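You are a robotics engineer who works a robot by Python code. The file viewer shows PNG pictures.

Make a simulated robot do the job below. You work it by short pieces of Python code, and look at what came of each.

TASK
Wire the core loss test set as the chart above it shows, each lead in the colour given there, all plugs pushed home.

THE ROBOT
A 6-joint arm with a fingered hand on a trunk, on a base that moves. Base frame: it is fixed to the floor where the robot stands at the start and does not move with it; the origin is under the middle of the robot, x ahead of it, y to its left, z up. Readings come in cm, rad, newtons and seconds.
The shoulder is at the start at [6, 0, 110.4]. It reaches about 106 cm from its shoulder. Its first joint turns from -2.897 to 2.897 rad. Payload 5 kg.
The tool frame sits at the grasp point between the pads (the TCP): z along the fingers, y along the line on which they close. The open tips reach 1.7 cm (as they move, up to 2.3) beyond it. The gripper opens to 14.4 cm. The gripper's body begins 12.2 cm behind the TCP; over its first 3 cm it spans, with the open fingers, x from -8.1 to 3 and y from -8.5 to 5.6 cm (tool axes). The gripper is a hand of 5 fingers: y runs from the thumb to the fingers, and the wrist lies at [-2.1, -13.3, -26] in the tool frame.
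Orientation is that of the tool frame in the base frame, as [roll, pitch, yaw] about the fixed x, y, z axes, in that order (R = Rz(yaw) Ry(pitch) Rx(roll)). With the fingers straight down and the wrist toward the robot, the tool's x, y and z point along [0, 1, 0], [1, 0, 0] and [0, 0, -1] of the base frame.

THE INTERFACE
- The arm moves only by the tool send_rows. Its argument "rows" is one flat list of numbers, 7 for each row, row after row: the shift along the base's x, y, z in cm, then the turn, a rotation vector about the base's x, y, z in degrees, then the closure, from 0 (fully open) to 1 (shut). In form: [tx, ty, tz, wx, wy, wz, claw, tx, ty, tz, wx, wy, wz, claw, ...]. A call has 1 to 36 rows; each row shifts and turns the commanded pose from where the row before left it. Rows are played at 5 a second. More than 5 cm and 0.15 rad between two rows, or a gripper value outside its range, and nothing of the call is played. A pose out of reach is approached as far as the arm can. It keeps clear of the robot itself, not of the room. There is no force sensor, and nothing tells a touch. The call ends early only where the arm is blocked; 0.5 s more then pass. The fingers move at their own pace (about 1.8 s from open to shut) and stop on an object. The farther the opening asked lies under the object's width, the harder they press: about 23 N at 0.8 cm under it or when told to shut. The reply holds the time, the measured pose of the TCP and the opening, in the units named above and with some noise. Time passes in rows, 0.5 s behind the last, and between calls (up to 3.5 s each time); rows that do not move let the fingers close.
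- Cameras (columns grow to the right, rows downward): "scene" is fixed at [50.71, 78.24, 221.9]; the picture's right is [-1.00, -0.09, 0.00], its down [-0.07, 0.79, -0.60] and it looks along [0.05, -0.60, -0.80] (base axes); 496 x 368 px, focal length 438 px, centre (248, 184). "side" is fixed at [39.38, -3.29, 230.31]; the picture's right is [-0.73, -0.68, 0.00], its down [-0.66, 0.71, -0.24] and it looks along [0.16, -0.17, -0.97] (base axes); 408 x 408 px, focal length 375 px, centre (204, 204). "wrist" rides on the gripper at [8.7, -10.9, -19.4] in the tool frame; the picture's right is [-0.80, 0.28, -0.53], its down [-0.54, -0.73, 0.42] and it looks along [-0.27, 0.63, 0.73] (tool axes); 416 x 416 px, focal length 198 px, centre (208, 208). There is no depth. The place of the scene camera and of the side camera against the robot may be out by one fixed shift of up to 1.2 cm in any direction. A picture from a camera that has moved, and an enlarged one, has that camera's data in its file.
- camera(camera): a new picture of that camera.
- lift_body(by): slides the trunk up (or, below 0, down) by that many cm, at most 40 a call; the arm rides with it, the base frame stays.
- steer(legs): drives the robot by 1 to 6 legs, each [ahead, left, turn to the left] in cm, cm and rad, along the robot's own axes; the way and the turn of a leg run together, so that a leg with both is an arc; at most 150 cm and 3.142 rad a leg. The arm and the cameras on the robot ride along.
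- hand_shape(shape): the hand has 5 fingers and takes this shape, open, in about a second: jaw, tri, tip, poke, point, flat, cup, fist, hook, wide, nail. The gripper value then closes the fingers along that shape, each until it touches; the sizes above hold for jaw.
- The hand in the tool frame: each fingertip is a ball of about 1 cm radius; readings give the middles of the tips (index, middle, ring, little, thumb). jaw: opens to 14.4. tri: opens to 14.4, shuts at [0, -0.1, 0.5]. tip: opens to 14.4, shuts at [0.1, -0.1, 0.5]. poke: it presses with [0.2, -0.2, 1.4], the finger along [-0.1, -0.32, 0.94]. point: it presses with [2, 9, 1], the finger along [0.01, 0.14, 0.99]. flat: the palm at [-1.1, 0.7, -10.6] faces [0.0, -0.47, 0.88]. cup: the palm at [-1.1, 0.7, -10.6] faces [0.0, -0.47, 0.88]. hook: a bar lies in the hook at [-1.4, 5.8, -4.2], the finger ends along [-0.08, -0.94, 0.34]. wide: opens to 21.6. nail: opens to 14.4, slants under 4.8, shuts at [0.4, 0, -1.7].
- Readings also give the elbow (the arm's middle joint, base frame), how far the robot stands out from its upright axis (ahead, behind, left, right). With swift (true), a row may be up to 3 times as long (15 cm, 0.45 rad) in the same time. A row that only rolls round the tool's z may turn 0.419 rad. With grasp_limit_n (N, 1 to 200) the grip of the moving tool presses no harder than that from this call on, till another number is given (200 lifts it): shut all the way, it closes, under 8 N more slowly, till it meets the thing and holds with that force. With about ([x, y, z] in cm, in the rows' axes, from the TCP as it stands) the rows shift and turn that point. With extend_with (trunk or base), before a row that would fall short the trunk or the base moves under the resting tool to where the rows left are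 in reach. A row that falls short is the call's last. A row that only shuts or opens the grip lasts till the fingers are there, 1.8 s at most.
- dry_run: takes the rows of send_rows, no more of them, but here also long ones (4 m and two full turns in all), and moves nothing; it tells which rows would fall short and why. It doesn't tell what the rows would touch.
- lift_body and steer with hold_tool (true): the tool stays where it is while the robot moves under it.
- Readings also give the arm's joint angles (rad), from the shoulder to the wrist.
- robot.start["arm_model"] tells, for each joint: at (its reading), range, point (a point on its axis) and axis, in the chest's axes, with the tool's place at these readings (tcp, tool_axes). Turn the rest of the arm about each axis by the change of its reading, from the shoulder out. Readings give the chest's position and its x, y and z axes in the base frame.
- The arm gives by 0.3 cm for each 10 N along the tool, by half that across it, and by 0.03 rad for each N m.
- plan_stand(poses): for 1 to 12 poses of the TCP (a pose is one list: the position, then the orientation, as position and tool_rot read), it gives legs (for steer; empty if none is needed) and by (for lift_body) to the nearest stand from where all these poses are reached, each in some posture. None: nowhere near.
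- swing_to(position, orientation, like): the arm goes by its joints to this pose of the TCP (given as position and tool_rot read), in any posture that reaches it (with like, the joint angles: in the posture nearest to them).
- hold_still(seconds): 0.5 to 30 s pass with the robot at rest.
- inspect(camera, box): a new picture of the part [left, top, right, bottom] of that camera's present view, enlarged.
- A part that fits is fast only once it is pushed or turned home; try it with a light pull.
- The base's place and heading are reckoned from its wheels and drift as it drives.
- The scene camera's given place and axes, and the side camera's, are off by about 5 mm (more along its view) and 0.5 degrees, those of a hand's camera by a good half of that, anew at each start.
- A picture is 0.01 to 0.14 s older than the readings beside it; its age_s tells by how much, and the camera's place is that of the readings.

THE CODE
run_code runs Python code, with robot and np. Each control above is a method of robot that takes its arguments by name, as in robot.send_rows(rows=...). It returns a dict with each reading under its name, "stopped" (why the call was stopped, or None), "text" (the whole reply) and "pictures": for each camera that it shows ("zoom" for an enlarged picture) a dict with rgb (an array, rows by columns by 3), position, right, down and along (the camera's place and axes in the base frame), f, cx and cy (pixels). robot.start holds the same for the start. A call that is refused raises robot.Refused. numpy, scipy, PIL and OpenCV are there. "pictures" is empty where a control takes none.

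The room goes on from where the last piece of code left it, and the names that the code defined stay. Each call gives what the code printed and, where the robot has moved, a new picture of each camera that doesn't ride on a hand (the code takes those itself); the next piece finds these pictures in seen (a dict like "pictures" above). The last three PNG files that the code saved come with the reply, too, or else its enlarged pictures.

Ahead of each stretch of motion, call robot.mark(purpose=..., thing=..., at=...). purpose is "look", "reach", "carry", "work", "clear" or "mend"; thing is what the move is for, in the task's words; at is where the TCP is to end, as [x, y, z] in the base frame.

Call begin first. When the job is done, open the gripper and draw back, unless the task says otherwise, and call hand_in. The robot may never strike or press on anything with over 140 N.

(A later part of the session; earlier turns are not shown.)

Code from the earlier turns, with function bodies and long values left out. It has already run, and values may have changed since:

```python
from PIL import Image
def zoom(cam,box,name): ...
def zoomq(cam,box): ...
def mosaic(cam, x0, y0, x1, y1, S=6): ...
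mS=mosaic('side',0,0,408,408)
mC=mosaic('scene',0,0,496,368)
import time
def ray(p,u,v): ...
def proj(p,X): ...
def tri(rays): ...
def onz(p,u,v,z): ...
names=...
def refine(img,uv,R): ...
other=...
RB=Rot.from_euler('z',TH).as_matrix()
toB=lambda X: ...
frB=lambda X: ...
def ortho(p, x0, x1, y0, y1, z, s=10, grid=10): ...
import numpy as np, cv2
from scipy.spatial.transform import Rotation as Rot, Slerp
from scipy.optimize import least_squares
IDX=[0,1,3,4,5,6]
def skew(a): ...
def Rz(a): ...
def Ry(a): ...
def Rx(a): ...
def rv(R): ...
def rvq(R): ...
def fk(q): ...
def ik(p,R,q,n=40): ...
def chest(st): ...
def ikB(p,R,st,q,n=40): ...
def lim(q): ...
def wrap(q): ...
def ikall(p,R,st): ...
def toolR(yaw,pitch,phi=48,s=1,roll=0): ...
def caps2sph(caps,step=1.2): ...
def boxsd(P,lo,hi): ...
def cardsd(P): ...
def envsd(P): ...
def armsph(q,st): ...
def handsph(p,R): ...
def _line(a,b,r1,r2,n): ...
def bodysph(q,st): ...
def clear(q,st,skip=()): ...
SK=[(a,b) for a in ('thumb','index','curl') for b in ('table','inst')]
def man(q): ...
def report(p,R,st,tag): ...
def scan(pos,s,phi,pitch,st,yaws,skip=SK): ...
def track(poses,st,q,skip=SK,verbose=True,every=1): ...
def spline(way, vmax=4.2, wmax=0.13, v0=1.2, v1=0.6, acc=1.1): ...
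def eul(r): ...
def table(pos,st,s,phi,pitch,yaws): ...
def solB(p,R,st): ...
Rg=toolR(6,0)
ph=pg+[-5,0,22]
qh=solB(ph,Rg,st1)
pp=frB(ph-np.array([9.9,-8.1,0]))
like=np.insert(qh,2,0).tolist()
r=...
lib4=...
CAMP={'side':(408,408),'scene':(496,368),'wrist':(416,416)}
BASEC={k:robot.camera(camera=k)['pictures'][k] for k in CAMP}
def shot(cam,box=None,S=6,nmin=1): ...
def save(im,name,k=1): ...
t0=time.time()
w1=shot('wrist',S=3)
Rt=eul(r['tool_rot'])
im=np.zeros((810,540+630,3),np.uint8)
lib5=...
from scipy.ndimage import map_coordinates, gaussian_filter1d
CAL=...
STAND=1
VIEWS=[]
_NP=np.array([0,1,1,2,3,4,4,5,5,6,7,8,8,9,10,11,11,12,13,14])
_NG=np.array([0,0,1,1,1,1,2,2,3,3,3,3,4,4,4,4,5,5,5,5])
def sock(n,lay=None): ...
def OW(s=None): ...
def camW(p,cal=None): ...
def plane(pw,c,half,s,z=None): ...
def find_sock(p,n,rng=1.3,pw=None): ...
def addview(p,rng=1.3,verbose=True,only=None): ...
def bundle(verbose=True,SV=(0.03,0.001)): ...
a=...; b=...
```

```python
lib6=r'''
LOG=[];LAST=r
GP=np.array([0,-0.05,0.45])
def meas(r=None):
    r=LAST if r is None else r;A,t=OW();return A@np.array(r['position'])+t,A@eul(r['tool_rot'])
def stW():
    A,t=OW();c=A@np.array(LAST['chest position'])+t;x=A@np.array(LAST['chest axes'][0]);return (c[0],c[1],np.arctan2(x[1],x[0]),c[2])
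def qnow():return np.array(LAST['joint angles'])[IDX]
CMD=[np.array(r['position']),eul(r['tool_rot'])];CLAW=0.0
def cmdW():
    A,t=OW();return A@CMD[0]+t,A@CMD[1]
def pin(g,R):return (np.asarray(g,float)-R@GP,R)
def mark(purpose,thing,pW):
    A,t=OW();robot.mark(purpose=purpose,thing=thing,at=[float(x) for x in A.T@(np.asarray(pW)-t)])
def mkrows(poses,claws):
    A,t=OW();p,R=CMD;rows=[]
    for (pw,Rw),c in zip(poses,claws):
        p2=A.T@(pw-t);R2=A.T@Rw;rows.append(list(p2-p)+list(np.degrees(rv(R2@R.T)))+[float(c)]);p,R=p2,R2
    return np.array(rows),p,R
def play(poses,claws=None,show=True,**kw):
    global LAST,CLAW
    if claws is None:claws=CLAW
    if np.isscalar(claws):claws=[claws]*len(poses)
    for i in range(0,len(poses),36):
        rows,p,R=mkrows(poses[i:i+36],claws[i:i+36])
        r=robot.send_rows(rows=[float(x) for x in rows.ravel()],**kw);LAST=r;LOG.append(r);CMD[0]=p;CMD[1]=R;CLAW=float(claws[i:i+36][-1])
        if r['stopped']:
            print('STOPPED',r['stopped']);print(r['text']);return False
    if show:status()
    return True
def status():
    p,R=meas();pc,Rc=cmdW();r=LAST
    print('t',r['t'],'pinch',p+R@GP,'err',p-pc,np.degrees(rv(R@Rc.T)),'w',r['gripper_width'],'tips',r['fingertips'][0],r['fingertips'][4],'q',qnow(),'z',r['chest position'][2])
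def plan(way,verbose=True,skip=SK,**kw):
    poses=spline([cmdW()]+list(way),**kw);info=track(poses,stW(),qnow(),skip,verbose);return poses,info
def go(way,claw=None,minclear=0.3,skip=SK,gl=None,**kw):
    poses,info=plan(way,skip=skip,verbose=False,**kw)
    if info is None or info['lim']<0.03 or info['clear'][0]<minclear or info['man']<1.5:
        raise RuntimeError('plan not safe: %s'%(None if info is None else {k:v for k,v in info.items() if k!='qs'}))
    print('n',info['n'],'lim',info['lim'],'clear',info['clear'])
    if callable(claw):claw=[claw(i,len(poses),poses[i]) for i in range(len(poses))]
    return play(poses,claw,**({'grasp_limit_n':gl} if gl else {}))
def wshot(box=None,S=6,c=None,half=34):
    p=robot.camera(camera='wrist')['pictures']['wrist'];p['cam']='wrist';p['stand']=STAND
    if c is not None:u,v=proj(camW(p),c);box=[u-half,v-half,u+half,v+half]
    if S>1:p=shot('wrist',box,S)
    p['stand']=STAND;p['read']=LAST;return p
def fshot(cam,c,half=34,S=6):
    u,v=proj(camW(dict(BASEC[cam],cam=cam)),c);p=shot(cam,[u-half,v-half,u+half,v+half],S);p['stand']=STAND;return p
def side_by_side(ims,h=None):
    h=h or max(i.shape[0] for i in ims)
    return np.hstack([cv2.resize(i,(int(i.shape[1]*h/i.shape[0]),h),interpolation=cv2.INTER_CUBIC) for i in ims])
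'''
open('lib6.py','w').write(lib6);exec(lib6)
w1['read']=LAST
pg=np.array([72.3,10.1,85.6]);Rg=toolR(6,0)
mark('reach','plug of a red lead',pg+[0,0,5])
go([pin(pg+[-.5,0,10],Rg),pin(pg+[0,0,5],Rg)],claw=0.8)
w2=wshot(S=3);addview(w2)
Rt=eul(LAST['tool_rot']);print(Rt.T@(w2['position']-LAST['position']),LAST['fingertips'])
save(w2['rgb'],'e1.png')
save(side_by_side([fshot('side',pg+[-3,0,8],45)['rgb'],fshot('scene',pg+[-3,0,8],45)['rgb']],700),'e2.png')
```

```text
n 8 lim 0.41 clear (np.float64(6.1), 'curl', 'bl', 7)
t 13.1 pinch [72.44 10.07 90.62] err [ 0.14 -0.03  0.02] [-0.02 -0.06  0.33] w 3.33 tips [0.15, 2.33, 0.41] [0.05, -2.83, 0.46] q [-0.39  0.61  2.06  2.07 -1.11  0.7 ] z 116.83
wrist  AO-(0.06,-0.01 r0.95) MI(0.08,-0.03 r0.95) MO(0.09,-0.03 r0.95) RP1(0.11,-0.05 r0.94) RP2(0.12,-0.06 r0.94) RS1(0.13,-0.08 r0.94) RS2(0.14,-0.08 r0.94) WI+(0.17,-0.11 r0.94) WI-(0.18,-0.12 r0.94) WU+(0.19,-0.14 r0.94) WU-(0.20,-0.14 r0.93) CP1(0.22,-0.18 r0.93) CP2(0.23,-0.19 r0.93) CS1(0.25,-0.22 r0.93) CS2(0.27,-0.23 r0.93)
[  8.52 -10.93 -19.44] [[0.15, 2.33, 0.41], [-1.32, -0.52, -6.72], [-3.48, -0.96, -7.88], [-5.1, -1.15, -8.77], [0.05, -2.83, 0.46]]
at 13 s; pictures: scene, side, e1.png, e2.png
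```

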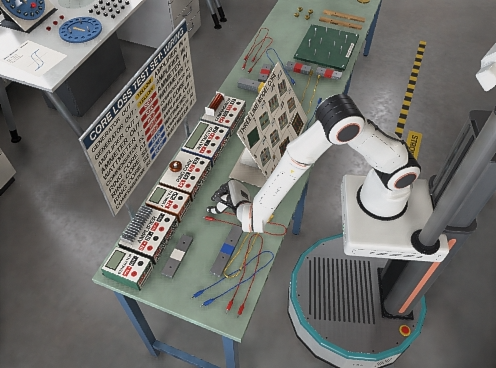

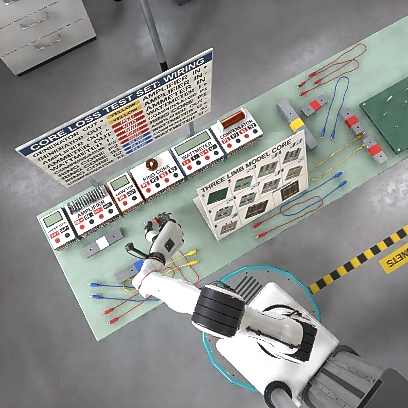

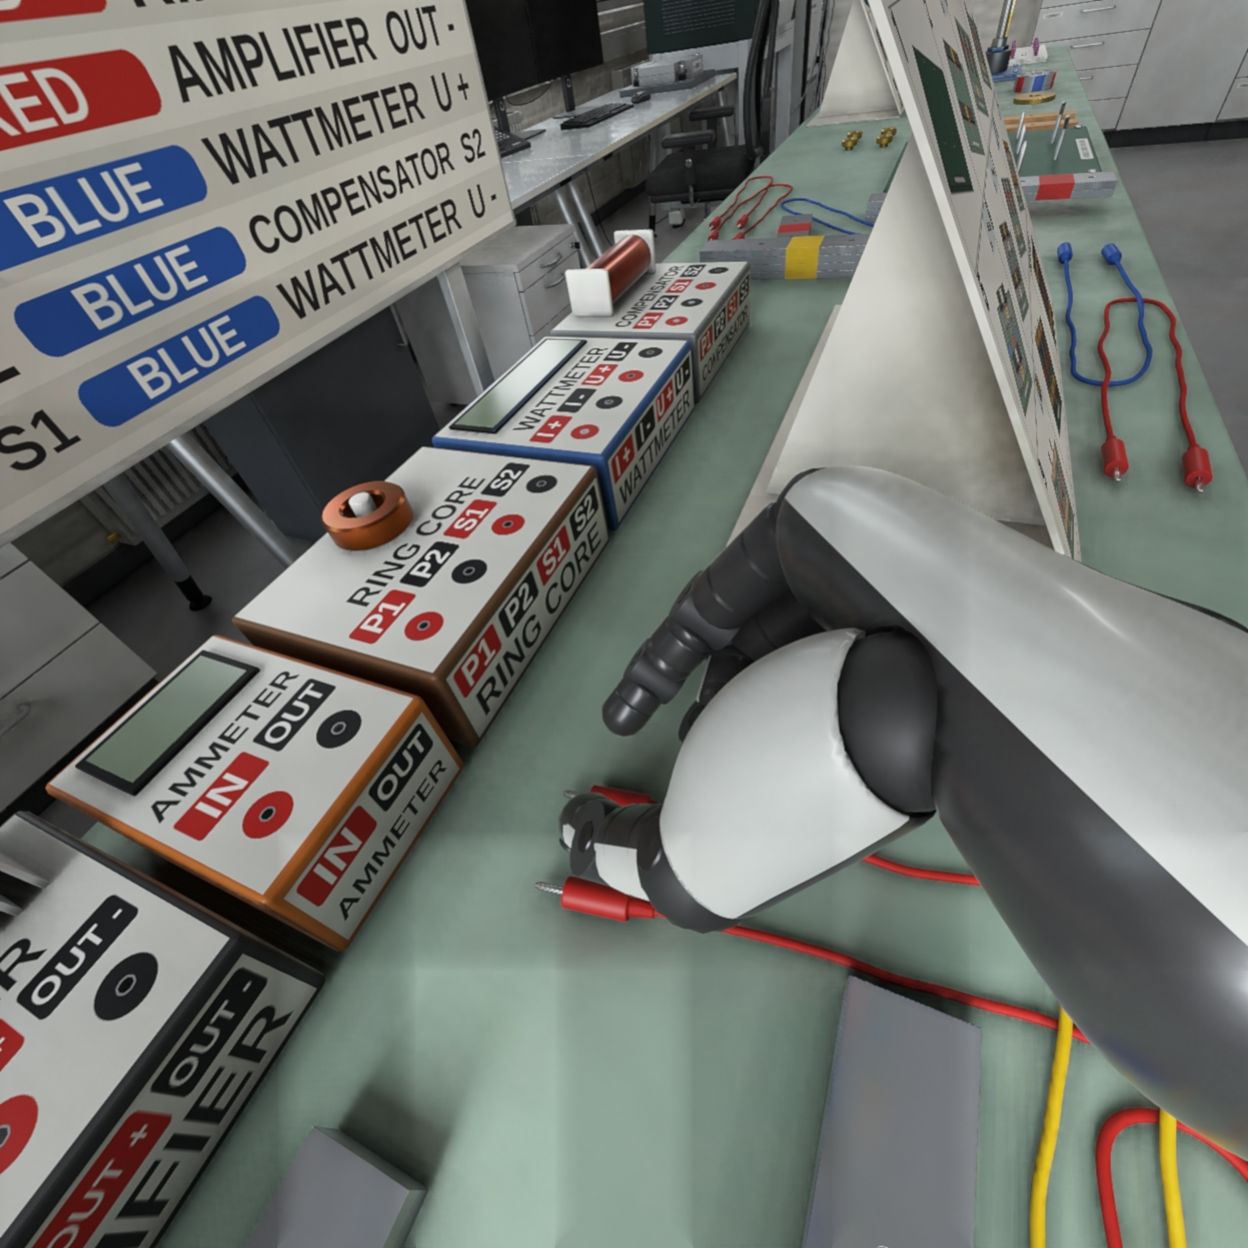

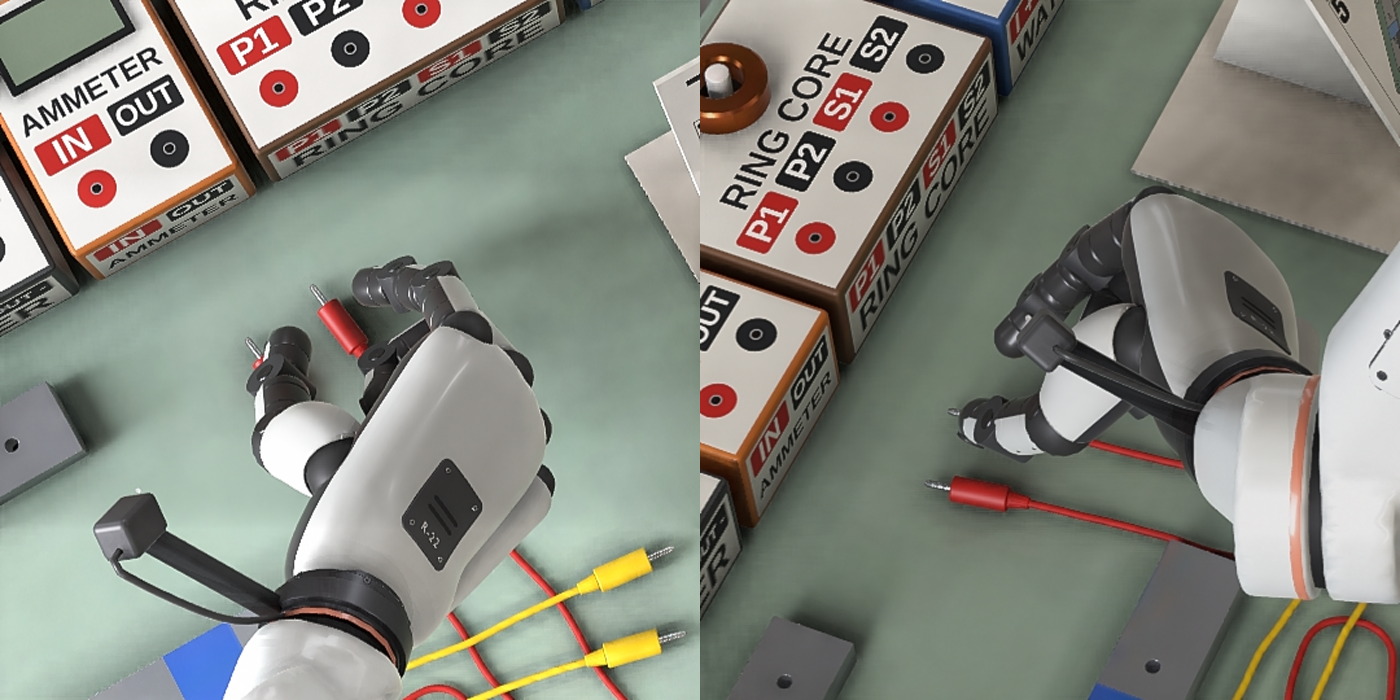

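```python
lib7=r'''
PR,PL,PINL=0.6,2.6,1.4
def colmask(rgb,col):
    f=rgb.astype(np.float32)+4;R,G,B=f[...,0],f[...,1],f[...,2];s=R+G+B
    if col=='r':return (R-np.maximum(G,B))/s
    if col=='b':return (B-np.maximum(R,G))/s*1.3
    return (np.minimum(R,G)-B)/s*1.2
def frame(a):
    u=np.cross(a,[0,0,1.] if abs(a[2])<.8 else [1.,0,0]);u/=np.linalg.norm(u);return u,np.cross(a,u)
def silh(pw,c,a,t0,t1,r,ns=14,na=14,ends=(1,1)):
    # 3D silhouette points of a cylinder (t along a from c) with a second point just outside
    u,v=frame(a);e=pw['position']-(c+a*(t0+t1)/2);ang=np.arctan2(e@v,e@u);pts=[];out=[]
    rad=lambda x:np.cos(x)*u+np.sin(x)*v
    for sg in (1,-1):
        n=rad(ang+sg*np.pi/2)
        for t in np.linspace(t0+.1,t1-.1,ns):pts.append(c+a*t+r*n);out.append(n)
    ed=e/np.linalg.norm(e)
    for t,sg,use in ((t0,-1,ends[0]),(t1,1,ends[1])):
        if not use:continue
        off=np.pi if (sg*a)@e>0 else 0
        for x in np.linspace(-1.35,1.35,na):
            n=rad(ang+off+x);tg=np.cross(a,n);m=np.cross(tg,ed);m/=np.linalg.norm(m)
            if m@(n*r+sg*a*.3)<0:m=-m
            pts.append(c+a*t+r*n);out.append(m)
    return np.array(pts),np.array(out)
def segdist2(U,A,B):
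    d=B-A;t=np.clip((U-A)@d/(d@d+1e-9),0,1);return np.linalg.norm(U-A-t[:,None]*d,axis=1)
def fitplug(pics,col,c,a,zfix=None,prior=None,clicks=(),rng=(.5,.3,.2,.12,.12),dark=True,verbose=True):
    c=np.array(c,float);a=np.array(a,float);a/=np.linalg.norm(a);PW=[camW(p) for p in pics];c0,a0=c.copy(),a.copy()
    MK=[]
    for pw in PW:
        u,v=proj(pw,c);k=pw['f']/np.linalg.norm(c-pw['position']);h=int(6*k);x0=max(0,int(u)-h);y0=max(0,int(v)-h);sub=pw['rgb'][y0:max(y0+2,int(v)+h),x0:max(x0+2,int(u)+h)]
        MK.append((x0,y0,cv2.GaussianBlur(colmask(sub,col),(0,0),.6),sub.astype(np.float32)))
    for R_ in rng:
        obs=[]
        for pw,(x0,y0,mk,sub) in zip(PW,MK):
            X,N=silh(pw,c,a,-PL,0,PR);U=proj(pw,X);k=pw['f']/((c-pw['position'])@pw['along'])
            n2=proj(pw,X+.01*N)-U;sc=np.linalg.norm(n2,axis=1)/.01;n2/=np.linalg.norm(n2,axis=1)[:,None]
            ok=segdist2(U,proj(pw,c+.05*a),proj(pw,c+PINL*a))>.3*k
            ok&=segdist2(U,proj(pw,c-PL*a),proj(pw,c-(PL+2)*a))>.48*k
            ok[:28]=True
            ts=np.linspace(-R_-.12,R_+.12,61);S=U[:,None]+n2[:,None]*(ts[None]*sc[:,None])[...,None];co=[S[...,1]-y0,S[...,0]-x0]
            M=map_coordinates(mk,co,order=1,cval=np.nan);RGB=np.stack([map_coordinates(sub[...,i],co,order=1) for i in range(3)],-1)
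            w=max(2,int(.1/(ts[1]-ts[0])));keep=[];tgt=[]
            for i in range(len(U)):
                if not ok[i] or np.isnan(M[i]).any():continue
                best=None
                for j in range(w,61-w):
                    if M[i,j-1]>=.17>M[i,j] and M[i,j-w]>.22 and M[i,min(60,j+w)]<.11 and (best is None or abs(ts[j])<abs(ts[best])):best=j
                if best is None:continue
                j=best;ci=RGB[i,j-w];co_=RGB[i,min(60,j+w)]
                if dark and co_.max()<95 and abs(co_[1]-co_[2])<5+0.04*co_[1] and co_[1]<=co_[0]+3 and abs(ts[j])>0 and dark!=2:
                    if ts[j]<-0.03:continue
                d=ci-co_;al=(RGB[i,j-w:j+w+1]-co_)@d/(d@d+1e-6);t=ts[j-w]+(al.clip(0,1).sum()-.5)*(ts[1]-ts[0])
                keep.append(i);tgt.append(U[i]+n2[i]*t*sc[i])
            obs.append((np.array(keep,int),np.array(tgt).reshape(-1,2),n2,sc,X))
        u,v=frame(a)
        def par(x):
            aa=a+x[3]*u+x[4]*v;return c+x[:3],aa/np.linalg.norm(aa)
        def res(x):
            cc,aa=par(x);o=[];Rr=Rot.from_rotvec(np.cross(a,aa)).as_matrix()
            for pw,(keep,tgt,n2,sc,X) in zip(PW,obs):
                if len(keep):o.append(((proj(pw,(X[keep]-c)@Rr.T+cc)-tgt)*n2[keep]).sum(1)/sc[keep]/(0.025 if pw['cam']=='wrist' else 0.05))
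            for i,t,uv in clicks:
                pw=PW[i];k=pw['f']/((c-pw['position'])@pw['along']);o.append((proj(pw,cc+t*aa)-uv)/k/(0.012 if pw['cam']=='wrist' else 0.03))
            o.append((cc-c0)/2);o.append((aa-a0)/.5)
            if zfix is not None:o.append([(cc[2]-zfix)/.02,aa[2]/.01])
            if prior is not None:o.append(prior(cc,aa))
            return np.concatenate(o)
        f=least_squares(res,np.zeros(5),loss='cauchy',f_scale=1.5 if R_<.25 else 4);c,a=par(f.x)
    if verbose:
        sd=np.sqrt(np.diag(np.linalg.pinv(f.jac.T@f.jac)))
        print('plug c',c,'yaw %.1f pitch %.1f'%(np.degrees(np.arctan2(a[1],a[0])),np.degrees(-np.arcsin(a[2]))),'n',[len(o[0]) for o in obs],'inl',int((np.abs(f.fun)<1.5).sum()),'/',len(f.fun),'sd',sd[:3],np.degrees(sd[3:]))
    return c,a
def crop(p,c,half=3.5,n=500):
    pw=camW(p);u,v=proj(pw,c);k=pw['f']/((np.asarray(c)-pw['position'])@pw['along']);s=n/(2*half*k)
    M=np.array([[s,0,(n-1)/2-s*u],[0,s,(n-1)/2-s*v]])
    q=dict(p,rgb=cv2.warpAffine(p['rgb'],M,(n,n),flags=cv2.INTER_CUBIC),f=p['f']*s,cx=(p['cx']-.5)*s+M[0,2]+.5,cy=(p['cy']-.5)*s+M[1,2]+.5);q.pop('obs',None)
    return q
def dots(im,U,colr=(0,255,255),r=1):
    for u,v in np.atleast_2d(U):
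        if abs(u)<1e4 and abs(v)<1e4:cv2.circle(im,(int(u*16),int(v*16)),r*16,colr,-1,cv2.LINE_AA,4)
def tipsW(r=None):
    r=LAST if r is None else r;p,R=meas(r);return np.array(r['fingertips'])[[0,4]]@R.T+p
def overlay(pics,ctr,plugs=(),balls=(),pts=(),half=3.5,n=500,name='e1.png'):
    ims=[]
    for p in pics:
        q=crop(p,ctr,half,n);pw=camW(q);im=q['rgb'].copy()
        for c,a in plugs:
            dots(im,proj(pw,silh(pw,c,a,-PL,0,PR,8,8)[0]));dots(im,proj(pw,np.vstack([silh(pw,c,a,0,PINL,.2,5,1,(0,0))[0],c+a*PINL])),(255,0,255))
        for b in balls:
            e=b-pw['position'];u,v=frame(e/np.linalg.norm(e));an=np.linspace(0,6.283,24,endpoint=False)[:,None];dots(im,proj(pw,b+.93*(np.cos(an)*u+np.sin(an)*v)),(0,255,0))
        for x in pts:dots(im,proj(pw,x),(255,160,0),2)
        ims.append(im)
    if name:save(np.hstack(ims),name)
    return np.hstack(ims)
def avec(yaw,pitch=0):return Rz(np.radians(yaw))@Ry(np.radians(pitch))@[1.,0,0]
'''
open('lib7.py','w').write(lib7);exec(lib7)
bundle()
cL,aL=fitplug([mS,mC,w2],'r',[73.2,14.3,85.5],avec(9))
cR,aR=fitplug([mS,mC],'r',[74,10.2,85.5],avec(6))
w2z=wshot(c=meas()[0],half=34);s2=fshot('side',meas()[0]);c2=fshot('scene',meas()[0])
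overlay([w2,mS,mC],cL-1.3*aL,[(cL,aL),(cR,aR)])
overlay([w2z,s2,c2],meas()[0],balls=tipsW(),half=4.5,name='e2.png')
```

```text
wrist [-0.007 -0.028 -0.017] [0.117 0.076 0.015] sd [0.249 0.245 0.244]
side [ 0.438 -0.291 -0.192] [-0.076 -0.188  0.014] sd [0.239 0.372 0.395]
scene [0.173 0.869 0.334] [ 0.316 -0.059  0.147] sd [0.371 0.281 0.446]
lay [ 4.028  6.112 91.695] [0.012 0.02  0.275] stands {0: array([-0., -0.,  0.]), 1: array([ 0.563, -1.235,  0.003])}
rms [0.3, 0.4, 0.3, 0.1] dv 0.014653448328796365 0.001063865153049697
plug c [73.02 14.31 86.25] yaw 8.6 pitch 0.6 n [44, 43, 38] inl 125 / 131 sd [0.01 0.01 0.05] [0.61 1.77]
plug c [73.77 10.22 86.27] yaw 7.9 pitch 0.0 n [44, 42] inl 91 / 92 sd [0.01 0.02 0.05] [0.87 1.94]
at 13 s; pictures: e1.png, e2.png
```

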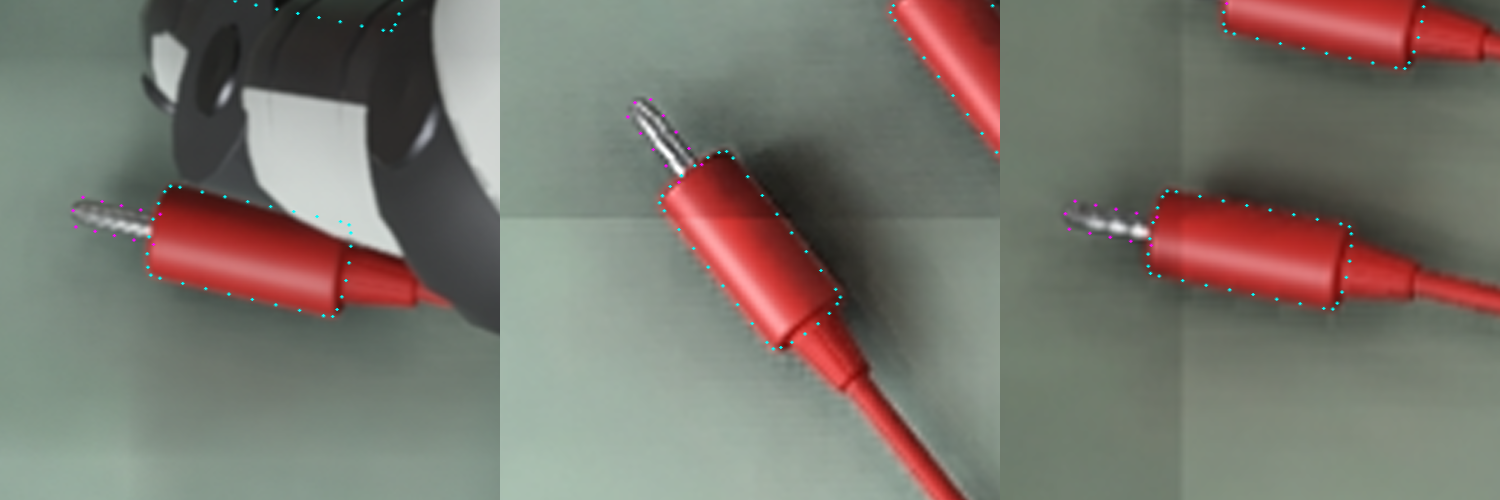

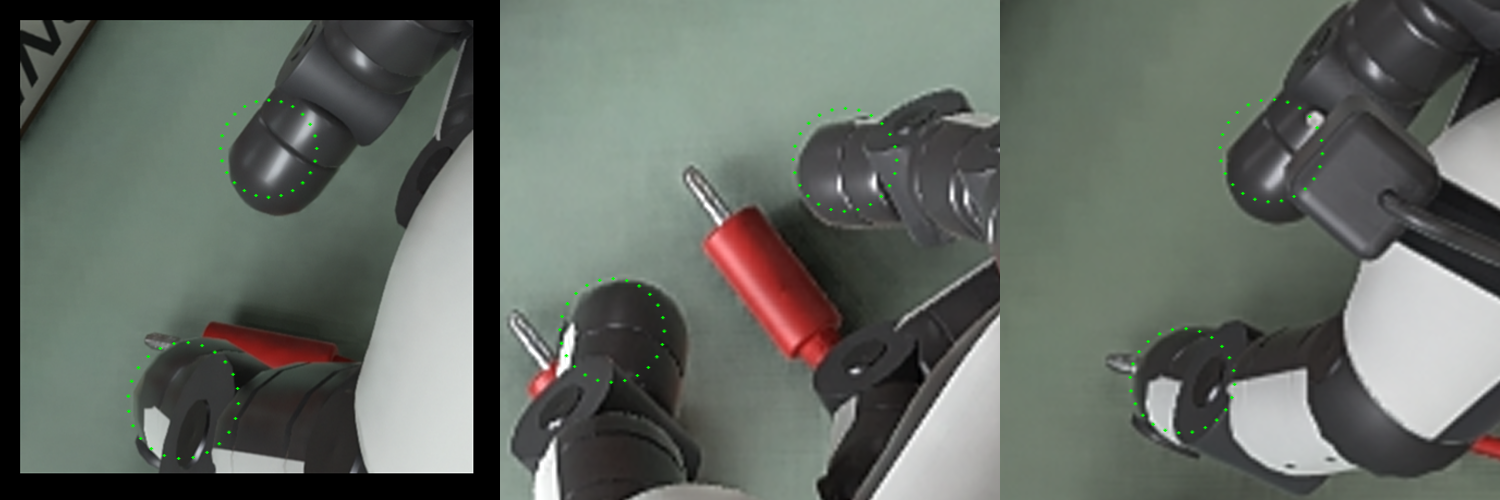

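```python
ctr=meas()[0];Q=[camW(crop(p,ctr,4.5,500)) for p in (w2z,s2,c2)]
p,R=meas()
for nm,uv,k in (('index',[(278,165),(349,174),(277,171)],0),('thumb',[(193,401),(126,340),(191,385)],4)):
    X,e=tri([ray(q,*u) for q,u in zip(Q,uv)]);print(nm,X,e,'tool',R.T@(X-p),'read',LAST['fingertips'][k],'dW',X-(R@LAST['fingertips'][k]+p))
print(w2z['position'],w2['position'])
for v in (w1,w2):
    Rt=eul(v['read']['tool_rot']);Rc=np.stack([v['right'],v['down'],v['along']],1)
    with np.printoptions(precision=4):print(Rt.T@(v['position']-v['read']['position']),(Rt.T@Rc).T.ravel())
with np.printoptions(precision=4):
    b=BASEC['wrist'];print(b['position'],b['right'],b['down'],b['along'])
```

```text
index [72.59  7.81 90.28] 0.03248838938657579 tool [-0.27  2.25  0.66] read [0.15, 2.33, 0.41] dW [-0.15  0.06 -0.46]
thumb [71.98 12.77 90.43] 0.08893854684366527 tool [-0.21 -2.74  0.51] read [0.05, -2.83, 0.46] dW [-0.15 -0.11 -0.21]
[ 67.15   1.81 111.09] [ 67.15   1.81 111.09]
[  8.5697 -10.8261 -19.5247] [-0.7968  0.2843 -0.5332 -0.5421 -0.7261  0.423  -0.2669  0.6261  0.7326]
[  8.5242 -10.9302 -19.4409] [-0.796   0.2859 -0.5335 -0.544  -0.7244  0.4234 -0.2654  0.6273  0.7322]
[ 63.11   1.7  127.57] [-0.9855 -0.1024 -0.1353] [ 0.0169  0.7345 -0.6784] [ 0.1689 -0.6708 -0.7222]
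at 13 s; pictures: none, as the robot has not moved
```

```python
RCT=Rot.from_matrix([eul(v['read']['tool_rot']).T@np.stack([v['right'],v['down'],v['along']],1) for v in (w1,w2)]).mean().as_matrix()
WPRI=np.r_[CAL['wrist'][:3]+RCT.T@np.array([.32,0,-.14]),0,0,0]
lib5=lib5.replace("o.append(c['wrist']/np.r_[[.25]*3,[.005]*3])","o.append((c['wrist']-WPRI)/np.r_[[.08]*3,[.005]*3])")
i=lib5.index('def bundle');exec(lib5[i:]);open('lib5.py','w').write(lib5)
bundle()
cL,aL=fitplug([mS,mC,w2],'r',cL+[0,0,.3],aL)
cR,aR=fitplug([mS,mC],'r',cR+[0,0,.3],aR)
print(tipsW())
for n in CAL['lm']:print(n,CAL['lm'][n],end='; ')
print()
P0={'B1a':('b',[63.2,43.3],57),'B1b':('b',[59.3,44.7],57),'R1a':('r',[51.6,43.4],90),'R1b':('r',[47.8,43.2],90),'Y1a':('y',[54.6,2.6],-96),'Y1b':('y',[51,4.2],-104),'R3a':('r',[51.2,-21.7],90),'R3b':('r',[47,-21.3],88),
'B2a':('b',[52.2,-64.3],-90),'B2b':('b',[48.3,-63.6],-85),'B3a':('b',[69.9,-66.8],130),'B3b':('b',[66.8,-69.6],133),'R4a':('r',[95.4,-77.8],92),'R4b':('r',[91.4,-78.4],92),'R5a':('r',[93.6,-71.3],98),'R5b':('r',[89.8,-69.6],88),'Y2a':('y',[61.4,-81.5],-88)}
PLUG={}
for k,(col,xy,yaw) in P0.items():
    c=np.r_[xy,85.3];u=proj(mS,frB(c));pw=camW(mS);c=onz(pw,*u,cL[2])
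    c,a=fitplug([mS],col,c,avec(yaw),zfix=cL[2],verbose=False,rng=(.7,.5,.3,.15))
    print(k,end=' ');PLUG[k]=fitplug([mS,mC],col,c,a)
```

```text
wrist [-0.188 -0.262 -0.204] [0.119 0.074 0.02 ] sd [0.08 0.08 0.08]
side [ 0.438 -0.35  -0.428] [-0.066 -0.192  0.015] sd [0.238 0.369 0.357]
scene [0.178 0.68  0.171] [ 0.321 -0.066  0.153] sd [0.371 0.247 0.43 ]
lay [ 4.025  6.109 92.031] [0.012 0.02  0.136] stands {0: array([-0.,  0., -0.]), 1: array([ 0.43 , -1.263,  0.003])}
rms [0.3, 0.4, 0.3, 0.1] dv 0.015043583783995632 0.0010821338495375379
plug c [73.03 14.31 86.59] yaw 8.6 pitch 0.6 n [44, 43, 38] inl 126 / 131 sd [0.01 0.01 0.05] [0.61 1.76]
plug c [73.78 10.22 86.61] yaw 7.9 pitch 0.0 n [44, 42] inl 91 / 92 sd [0.01 0.02 0.05] [0.87 1.93]
[[72.61  7.73 90.75]
 [72.   12.85 90.64]]
bl1 [60.34 27.18 87.45]; bl2 [60.26 20.12 87.58]; cardTL [ 68.91  -6.77 112.41]; cardTR [ 68.89 -49.11 112.25]; chartTL [ 96.96  32.52 136.68]; chartTR [ 97.18 -28.88 136.43]; redA1 [ 56.69 -80.1   89.23]; redA2 [ 49.64 -80.09  89.26]; redB1 [ 71.75 -80.08  88.44]; redB2 [ 64.73 -80.15  88.35]; redC1 [ 81.69 -67.67  87.51]; redC2 [ 82.68 -74.65  87.54]; screw1 [ 71.95 -88.98  87.93]; screw2 [ 48.4  -88.84  88.06]; tabFL [44.36 50.12 85.12]; wh1 [75.23 37.11 87.52]; wh2 [75.31 27.01 87.55]; yel1 [ 83.53 -59.43  89.16]; 
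B1a plug c [63.46 43.03 86.72] yaw 56.2 pitch -1.4 n [44, 44] inl 94 / 94 sd [0.02 0.01 0.06] [0.69 2.18]
B1b plug c [59.29 44.3  86.72] yaw 52.4 pitch -1.5 n [42, 44] inl 92 / 92 sd [0.02 0.01 0.05] [0.61 2.05]
R1a plug c [51.65 43.02 86.64] yaw 88.2 pitch 1.9 n [44, 42] inl 91 / 92 sd [0.02 0.01 0.12] [0.87 4.52]
R1b plug c [47.73 43.04 86.65] yaw 89.3 pitch 1.5 n [44, 42] inl 91 / 92 sd [0.02 0.01 0.12] [0.81 4.56]
Y1a plug c [54.62  2.66 86.62] yaw -95.9 pitch 4.0 n [44, 42] inl 90 / 92 sd [0.02 0.02 0.06] [0.81 2.94]
Y1b plug c [50.85  4.23 86.8 ] yaw -106.0 pitch -6.1 n [41, 42] inl 88 / 89 sd [0.02 0.02 0.08] [0.92 3.26]
R3a plug c [ 51.27 -21.45  86.54] yaw 89.3 pitch 2.1 n [42, 42] inl 90 / 90 sd [0.02 0.02 0.07] [0.6  2.22]
R3b plug c [ 47.16 -21.07  86.56] yaw 85.1 pitch 2.4 n [42, 42] inl 89 / 90 sd [0.02 0.02 0.07] [0.62 2.26]
B2a plug c [ 52.21 -63.67  86.66] yaw -89.9 pitch -1.2 n [44, 29] inl 79 / 79 sd [0.02 0.05 0.09] [0.52 1.93]
B2b plug c [ 48.35 -62.99  86.63] yaw -83.5 pitch -1.1 n [44, 41] inl 91 / 91 sd [0.01 0.04 0.07] [0.45 1.76]
B3a plug c [ 69.88 -67.02  85.68] yaw 131.2 pitch 6.6 n [44, 3] inl 53 / 53 sd [0.04 0.1  0.23] [1.15 4.95]
B3b plug c [ 66.63 -69.17  86.67] yaw 130.6 pitch -0.1 n [44, 39] inl 89 / 89 sd [0.02 0.03 0.05] [0.7  1.47]
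R4a plug c [ 95.1  -77.3   86.71] yaw 81.6 pitch -6.8 n [21, 19] inl 41 / 46 sd [0.04 0.07 0.08] [1.39 2.33]
R4b plug c [ 91.06 -77.62  86.57] yaw 93.0 pitch 0.5 n [42, 42] inl 90 / 90 sd [0.03 0.05 0.07] [0.73 1.48]
R5a plug c [ 93.21 -70.77  86.63] yaw 97.5 pitch 1.0 n [42, 41] inl 89 / 89 sd [0.03 0.05 0.07] [0.67 1.67]
R5b plug c [ 89.59 -69.13  86.58] yaw 86.8 pitch 0.5 n [44, 42] inl 92 / 92 sd [0.03 0.04 0.06] [0.86 1.55]
Y2a plug c [ 61.52 -80.9   86.71] yaw -85.5 pitch -3.1 n [33, 23] inl 62 / 62 sd [0.02 0.06 0.1 ] [0.58 1.83]
at 13 s; pictures: none, as the robot has not moved
```

```python
ZT=86.0
BOX={'table':([44.3,-230,82],[98.3,50.2,ZT]),'inst':([80.8,-44.2,85],[94.6,48,92.05]),'fins':([89.5,22,91],[94.5,36.5,94.7]),'ring':([89,-1.8,91],[94,3.4,94]),
'coil':([89.3,-41.6,91],[93.8,-29.5,96.3]),'chart':([96,-29,84],[98,33,136.8]),'wh':([73.2,24,84],[77.3,40.1,87.55]),'bl':([58.2,13.5,84],[62.3,33.7,87.55]),
'yel':([67,-61.5,84],[91.5,-57.3,89.2]),'redC':([79.3,-77.5,84],[85.1,-65,87.55]),'redB':([62.3,-82.2,84],[74.3,-78,88.4]),'redA':([47.1,-82.2,84],[59.2,-78,89.3]),'plate':([46.5,-118,84],[74,-87.3,88]),'pins':([50,-115,84],[71,-92,94])}
_LO=np.array([v[0] for v in BOX.values()],float);_HI=np.array([v[1] for v in BOX.values()],float)
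GP=np.array([0.08,-0.18,0.47])
Rg=toolR(7.9,0,48);g=cR-1.6*aR;g[2]=ZT+0.97
mark('reach','plug of a red lead',g)
go([pin(g+[0,0,1.2],Rg),pin(g,Rg)],claw=0.865,vmax=1.5,v1=0.25)
wa=wshot(c=g);sa=fshot('side',g);ca=fshot('scene',g)
overlay([wa,sa,ca],g,[(cR,aR)],balls=tipsW())
```

```text
n 4 lim 0.5 clear (np.float64(3.4), 'curl', 'bl', 3)
t 14.4 pinch [72.11  9.79 87.41] err [-0.08 -0.21  0.43] [ 0.01 -0.23  0.05] w 1.95 tips [0.15, 1.89, 0.58] [0.21, -1.98, 0.42] q [-0.38  0.68  2.06  1.97 -1.08  0.78] z 116.84
at 14 s; pictures: scene, side, e1.png
```

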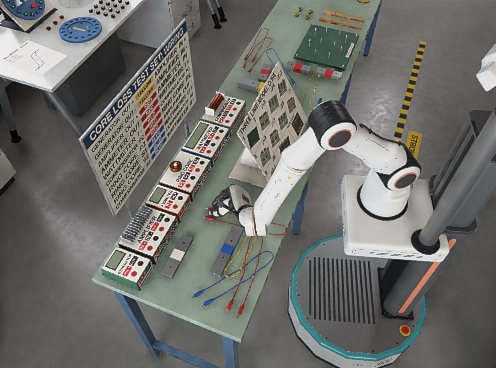

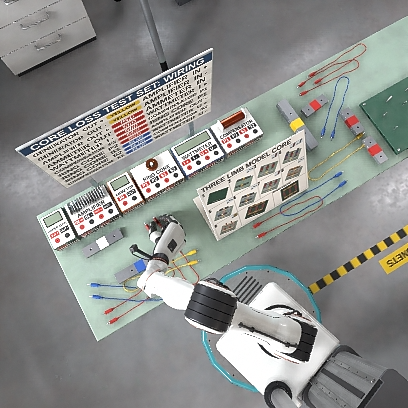

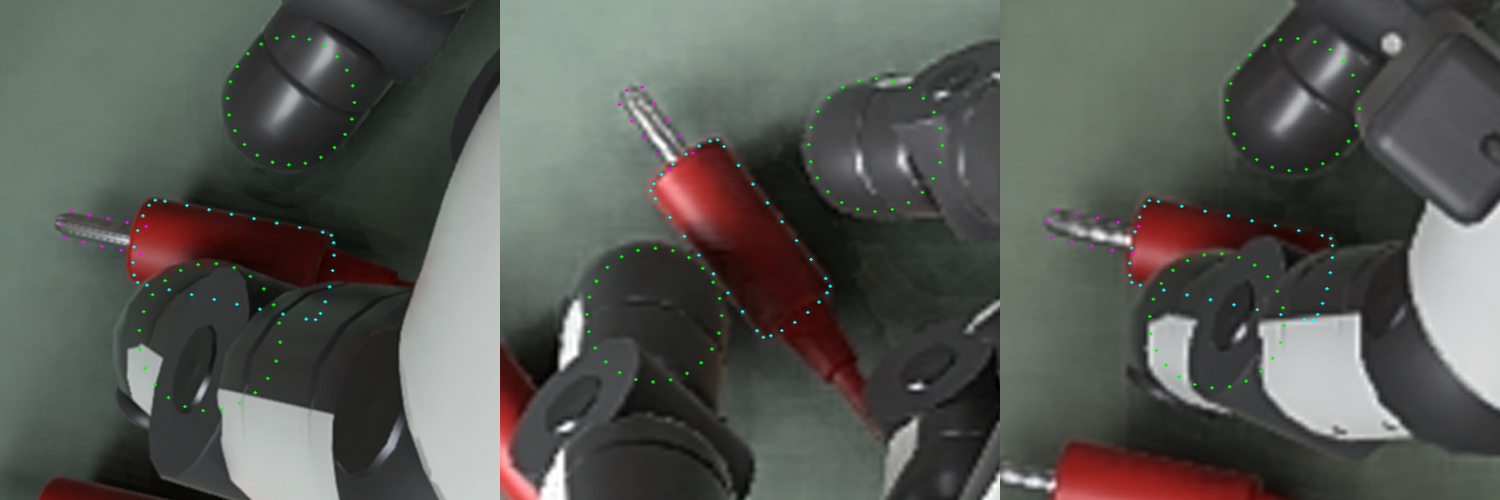

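```python
print(LAST['text']);p,R=meas();print(np.array(LAST['fingertips'])@R.T+p)
wb=wshot(box=[120,150,330,360],S=4);addview(wb);print(wb['position'])
sb=fshot('side',g+[-6,0,3],45);cb=fshot('scene',g+[-6,0,3],45)
save(side_by_side([wb['rgb'],cb['rgb']],800),'e1.png');save(sb['rgb'],'e2.png',1.5)
```

```text
t: 14.4
position: [71.38, -10.54, 87.7]
tool_rot: [3.141, -0.737, -0.158]
gripper_width: 1.95
shape: tip
fingertips: [[0.15, 1.89, 0.58], [-1.24, -0.49, -6.72], [-3.51, -1.03, -7.9], [-5.16, -1.16, -8.83], [0.21, -1.98, 0.42]]
joint angles: [-0.38, 0.681, 0.0, 2.065, 1.972, -1.079, 0.78]
elbow: [36.68, -1.91, 141.95]
joints allow a turn about the tool's z of: [1.047, -4.538]
trunk travel left (down, up): [-57.7, 1.3]
robot x, y, heading: [6.73, -11.08, 0.001]
stands out: [66.9, 31.9, 31.9, 31.9]
chest position: [7.19, -10.91, 116.84]
chest axes: [[1.0, -0.001, -0.0005], [0.001, 1.0, -0.0008], [0.0005, 0.0008, 1.0]]
[[72.53  7.76 87.37]
 [66.32  9.3  91.84]
 [63.79  9.49 91.19]
 [61.95  9.36 90.77]
 [71.93 11.58 87.53]]
wrist  RP1(0.12,0.00 r0.95) RP2(0.12,-0.01 r0.95) RS1(0.12,-0.03 r0.95)
[ 66.58   1.4  107.82]
at 14 s; pictures: e1.png, e2.png
```

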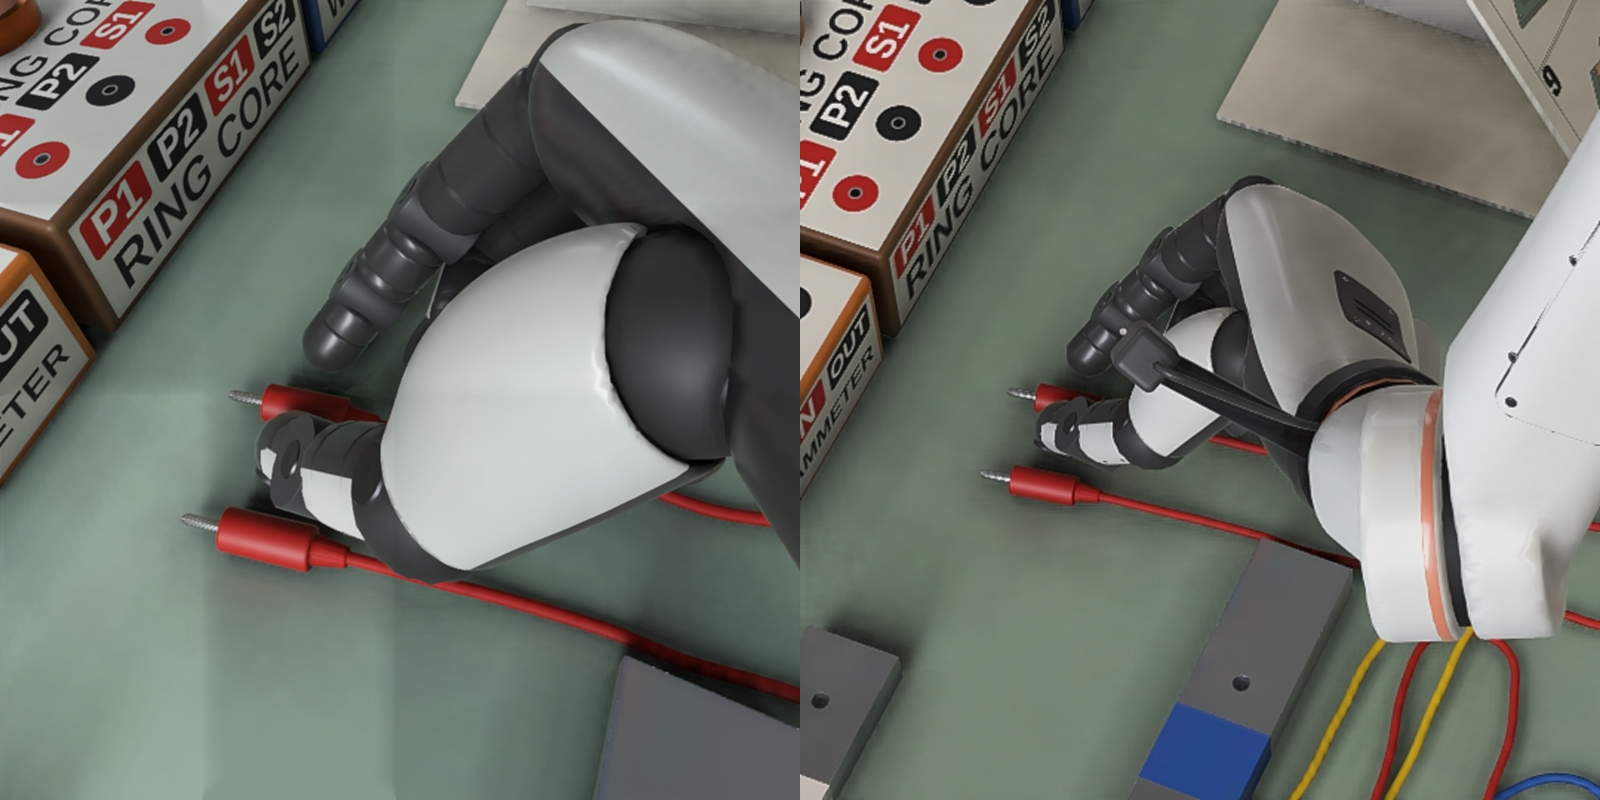

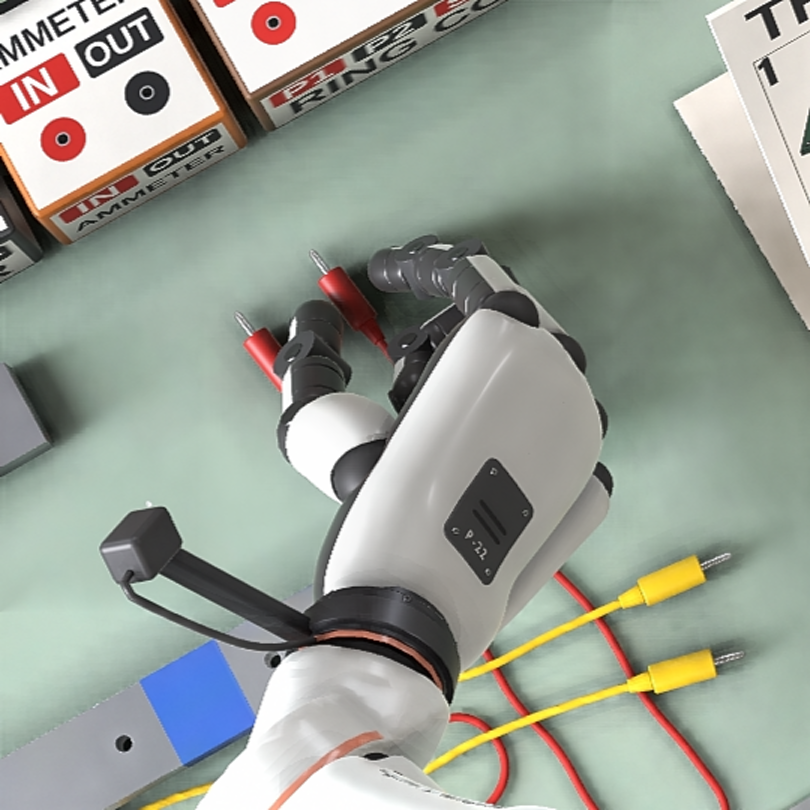

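```python
GP=np.array([0.12,-0.05,0.48])
g2=g.copy();g2[2]=ZT+1.33
play([pin(g2,Rg)])
play([pin(g2,Rg)],1.0,grasp_limit_n=8)
wa=wshot(c=g);sa=fshot('side',g);ca=fshot('scene',g)
c1,a1=fitplug([wa,sa,ca],'r',cR,aR)
overlay([wa,sa,ca],g,[(c1,a1)],balls=tipsW());print(tipsW())
```

```text
t 15.1 pinch [72.18  9.77 87.34] err [-0.02 -0.22  0.01] [ 0.03 -0.05 -0.13] w 1.95 tips [0.15, 1.89, 0.58] [0.13, -1.94, 0.37] q [-0.38  0.68  2.06  1.98 -1.08  0.77] z 116.82
t 16.6 pinch [72.06 10.   87.41] err [-0.14 -0.    0.08] [-0.1  -0.07  0.03] w 0.57 tips [0.24, 1.15, 0.54] [0.23, -1.24, 0.43] q [-0.38  0.68  2.06  1.98 -1.08  0.78] z 116.83
plug c [73.69 10.2  86.55] yaw 8.6 pitch 18.1 n [14, 18, 6] inl 37 / 44 sd [0.02 0.02 0.05] [0.94 1.76]
[[72.35  8.83 87.45]
 [71.94 11.18 87.52]]
at 17 s; pictures: scene, side, e1.png
```

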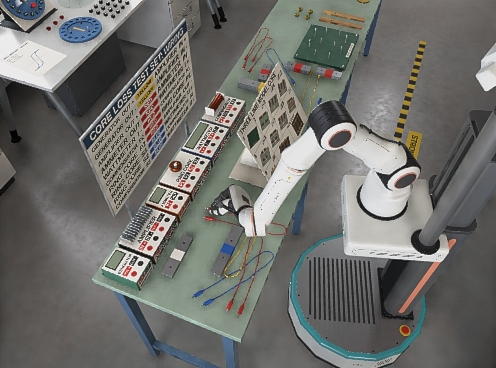

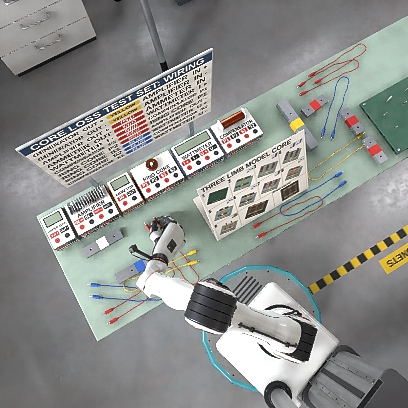

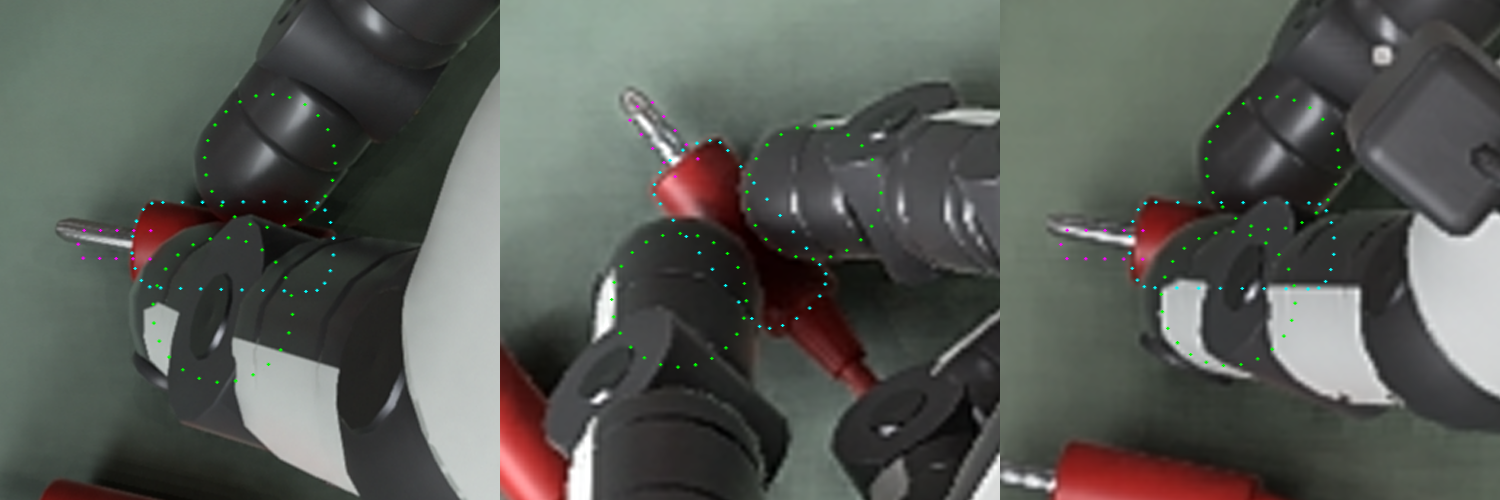

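```python
mark('carry','plug of a red lead',g2+[0,0,3])
play([pin(g2+[0,0,z],Rg) for z in (.4,1.0,1.8,2.6,3.0)])
gm=g2+[0,0,2.6]
wa=wshot(c=gm);sa=fshot('side',gm);ca=fshot('scene',gm)
overlay([wa,sa,ca],gm,[(cR+[0,0,3],aR)],balls=tipsW());print(tipsW())
```

```text
t 18.1 pinch [71.98  9.94 90.17] err [-0.22 -0.06 -0.16] [-0.12  0.04 -0.08] w 0.0 tips [0.18, 0.83, 0.6] [-0.02, -0.9, 0.37] q [-0.38  0.61  2.08  2.02 -1.09  0.71] z 116.83
[[72.22  9.09 90.13]
 [71.69 10.76 90.16]]
at 18 s; pictures: scene, side, e1.png
```

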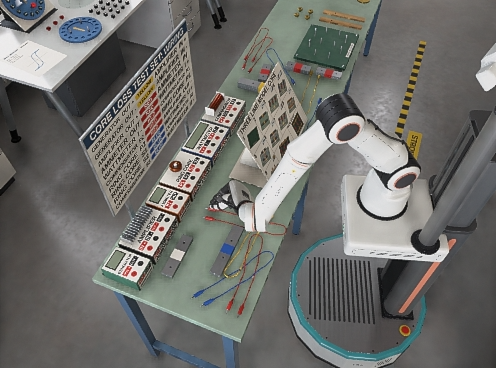

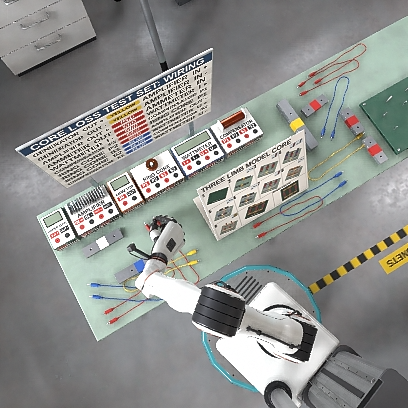

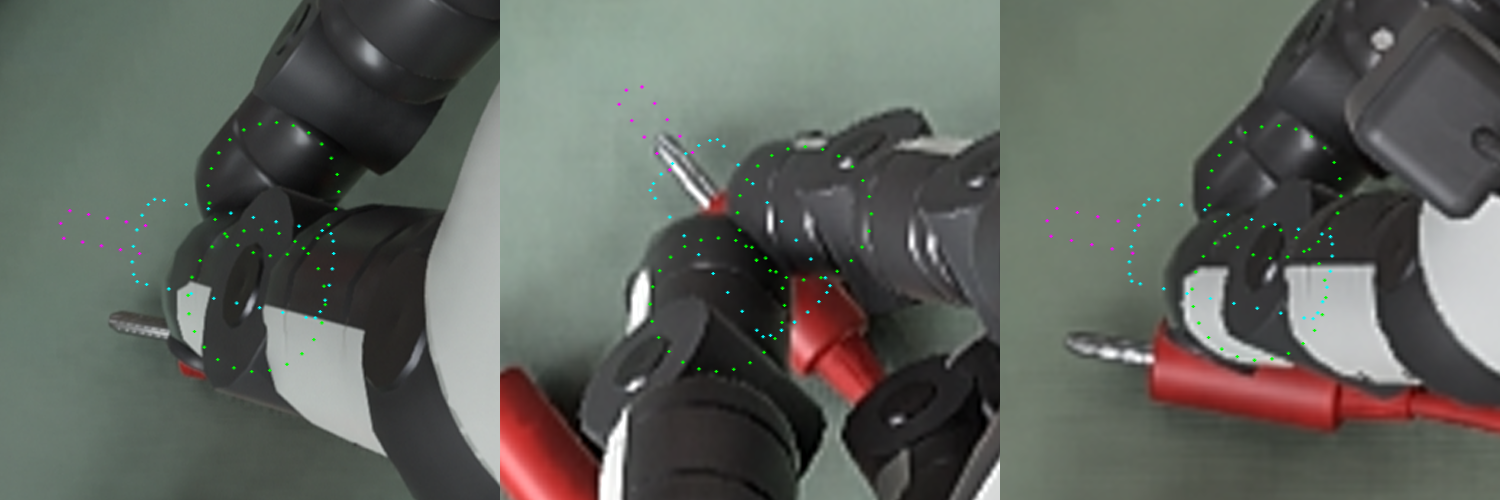

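```python
mark('mend','plug of a red lead',g2+[0,0,3])
r=robot.hand_shape(shape='nail');LAST=r;CLAW=0
play([cmdW()],0.84)
print(LAST['text'])
gm=tipsW().mean(0)
wa=wshot(c=gm);sa=fshot('side',gm);ca=fshot('scene',gm)
overlay([wa,sa,ca],gm,[(cR,aR)],balls=tipsW(),half=4,n=520);print(tipsW())
```

```text
t 21.9 pinch [71.99  9.94 90.16] err [-0.21 -0.05 -0.17] [-0.12  0.04 -0.08] w 2.36 tips [0.3, 2.14, -1.49] [0.31, -2.22, -1.84] q [-0.38  0.61  2.08  2.02 -1.09  0.71] z 116.83
t: 21.9
position: [71.29, -10.22, 90.44]
tool_rot: [3.139, -0.732, -0.159]
gripper_width: 2.36
shape: nail
fingertips: [[0.3, 2.14, -1.49], [-1.24, -0.6, -6.66], [-3.56, -0.95, -7.78], [-5.27, -1.19, -8.85], [0.31, -2.22, -1.84]]
joint angles: [-0.384, 0.606, 0.0, 2.084, 2.025, -1.089, 0.712]
elbow: [34.59, -2.11, 143.66]
joints allow a turn about the tool's z of: [1.047, -4.538]
trunk travel left (down, up): [-57.7, 1.3]
robot x, y, heading: [6.73, -11.09, 0.001]
stands out: [65.5, 31.9, 31.9, 31.9]
chest position: [7.25, -10.91, 116.83]
chest axes: [[1.0, -0.001, -0.0011], [0.001, 1.0, -0.0008], [0.0011, 0.0008, 1.0]]
[[71.11  7.62 91.75]
 [70.3  11.91 92.01]]
at 22 s; pictures: scene, side, e1.png
```

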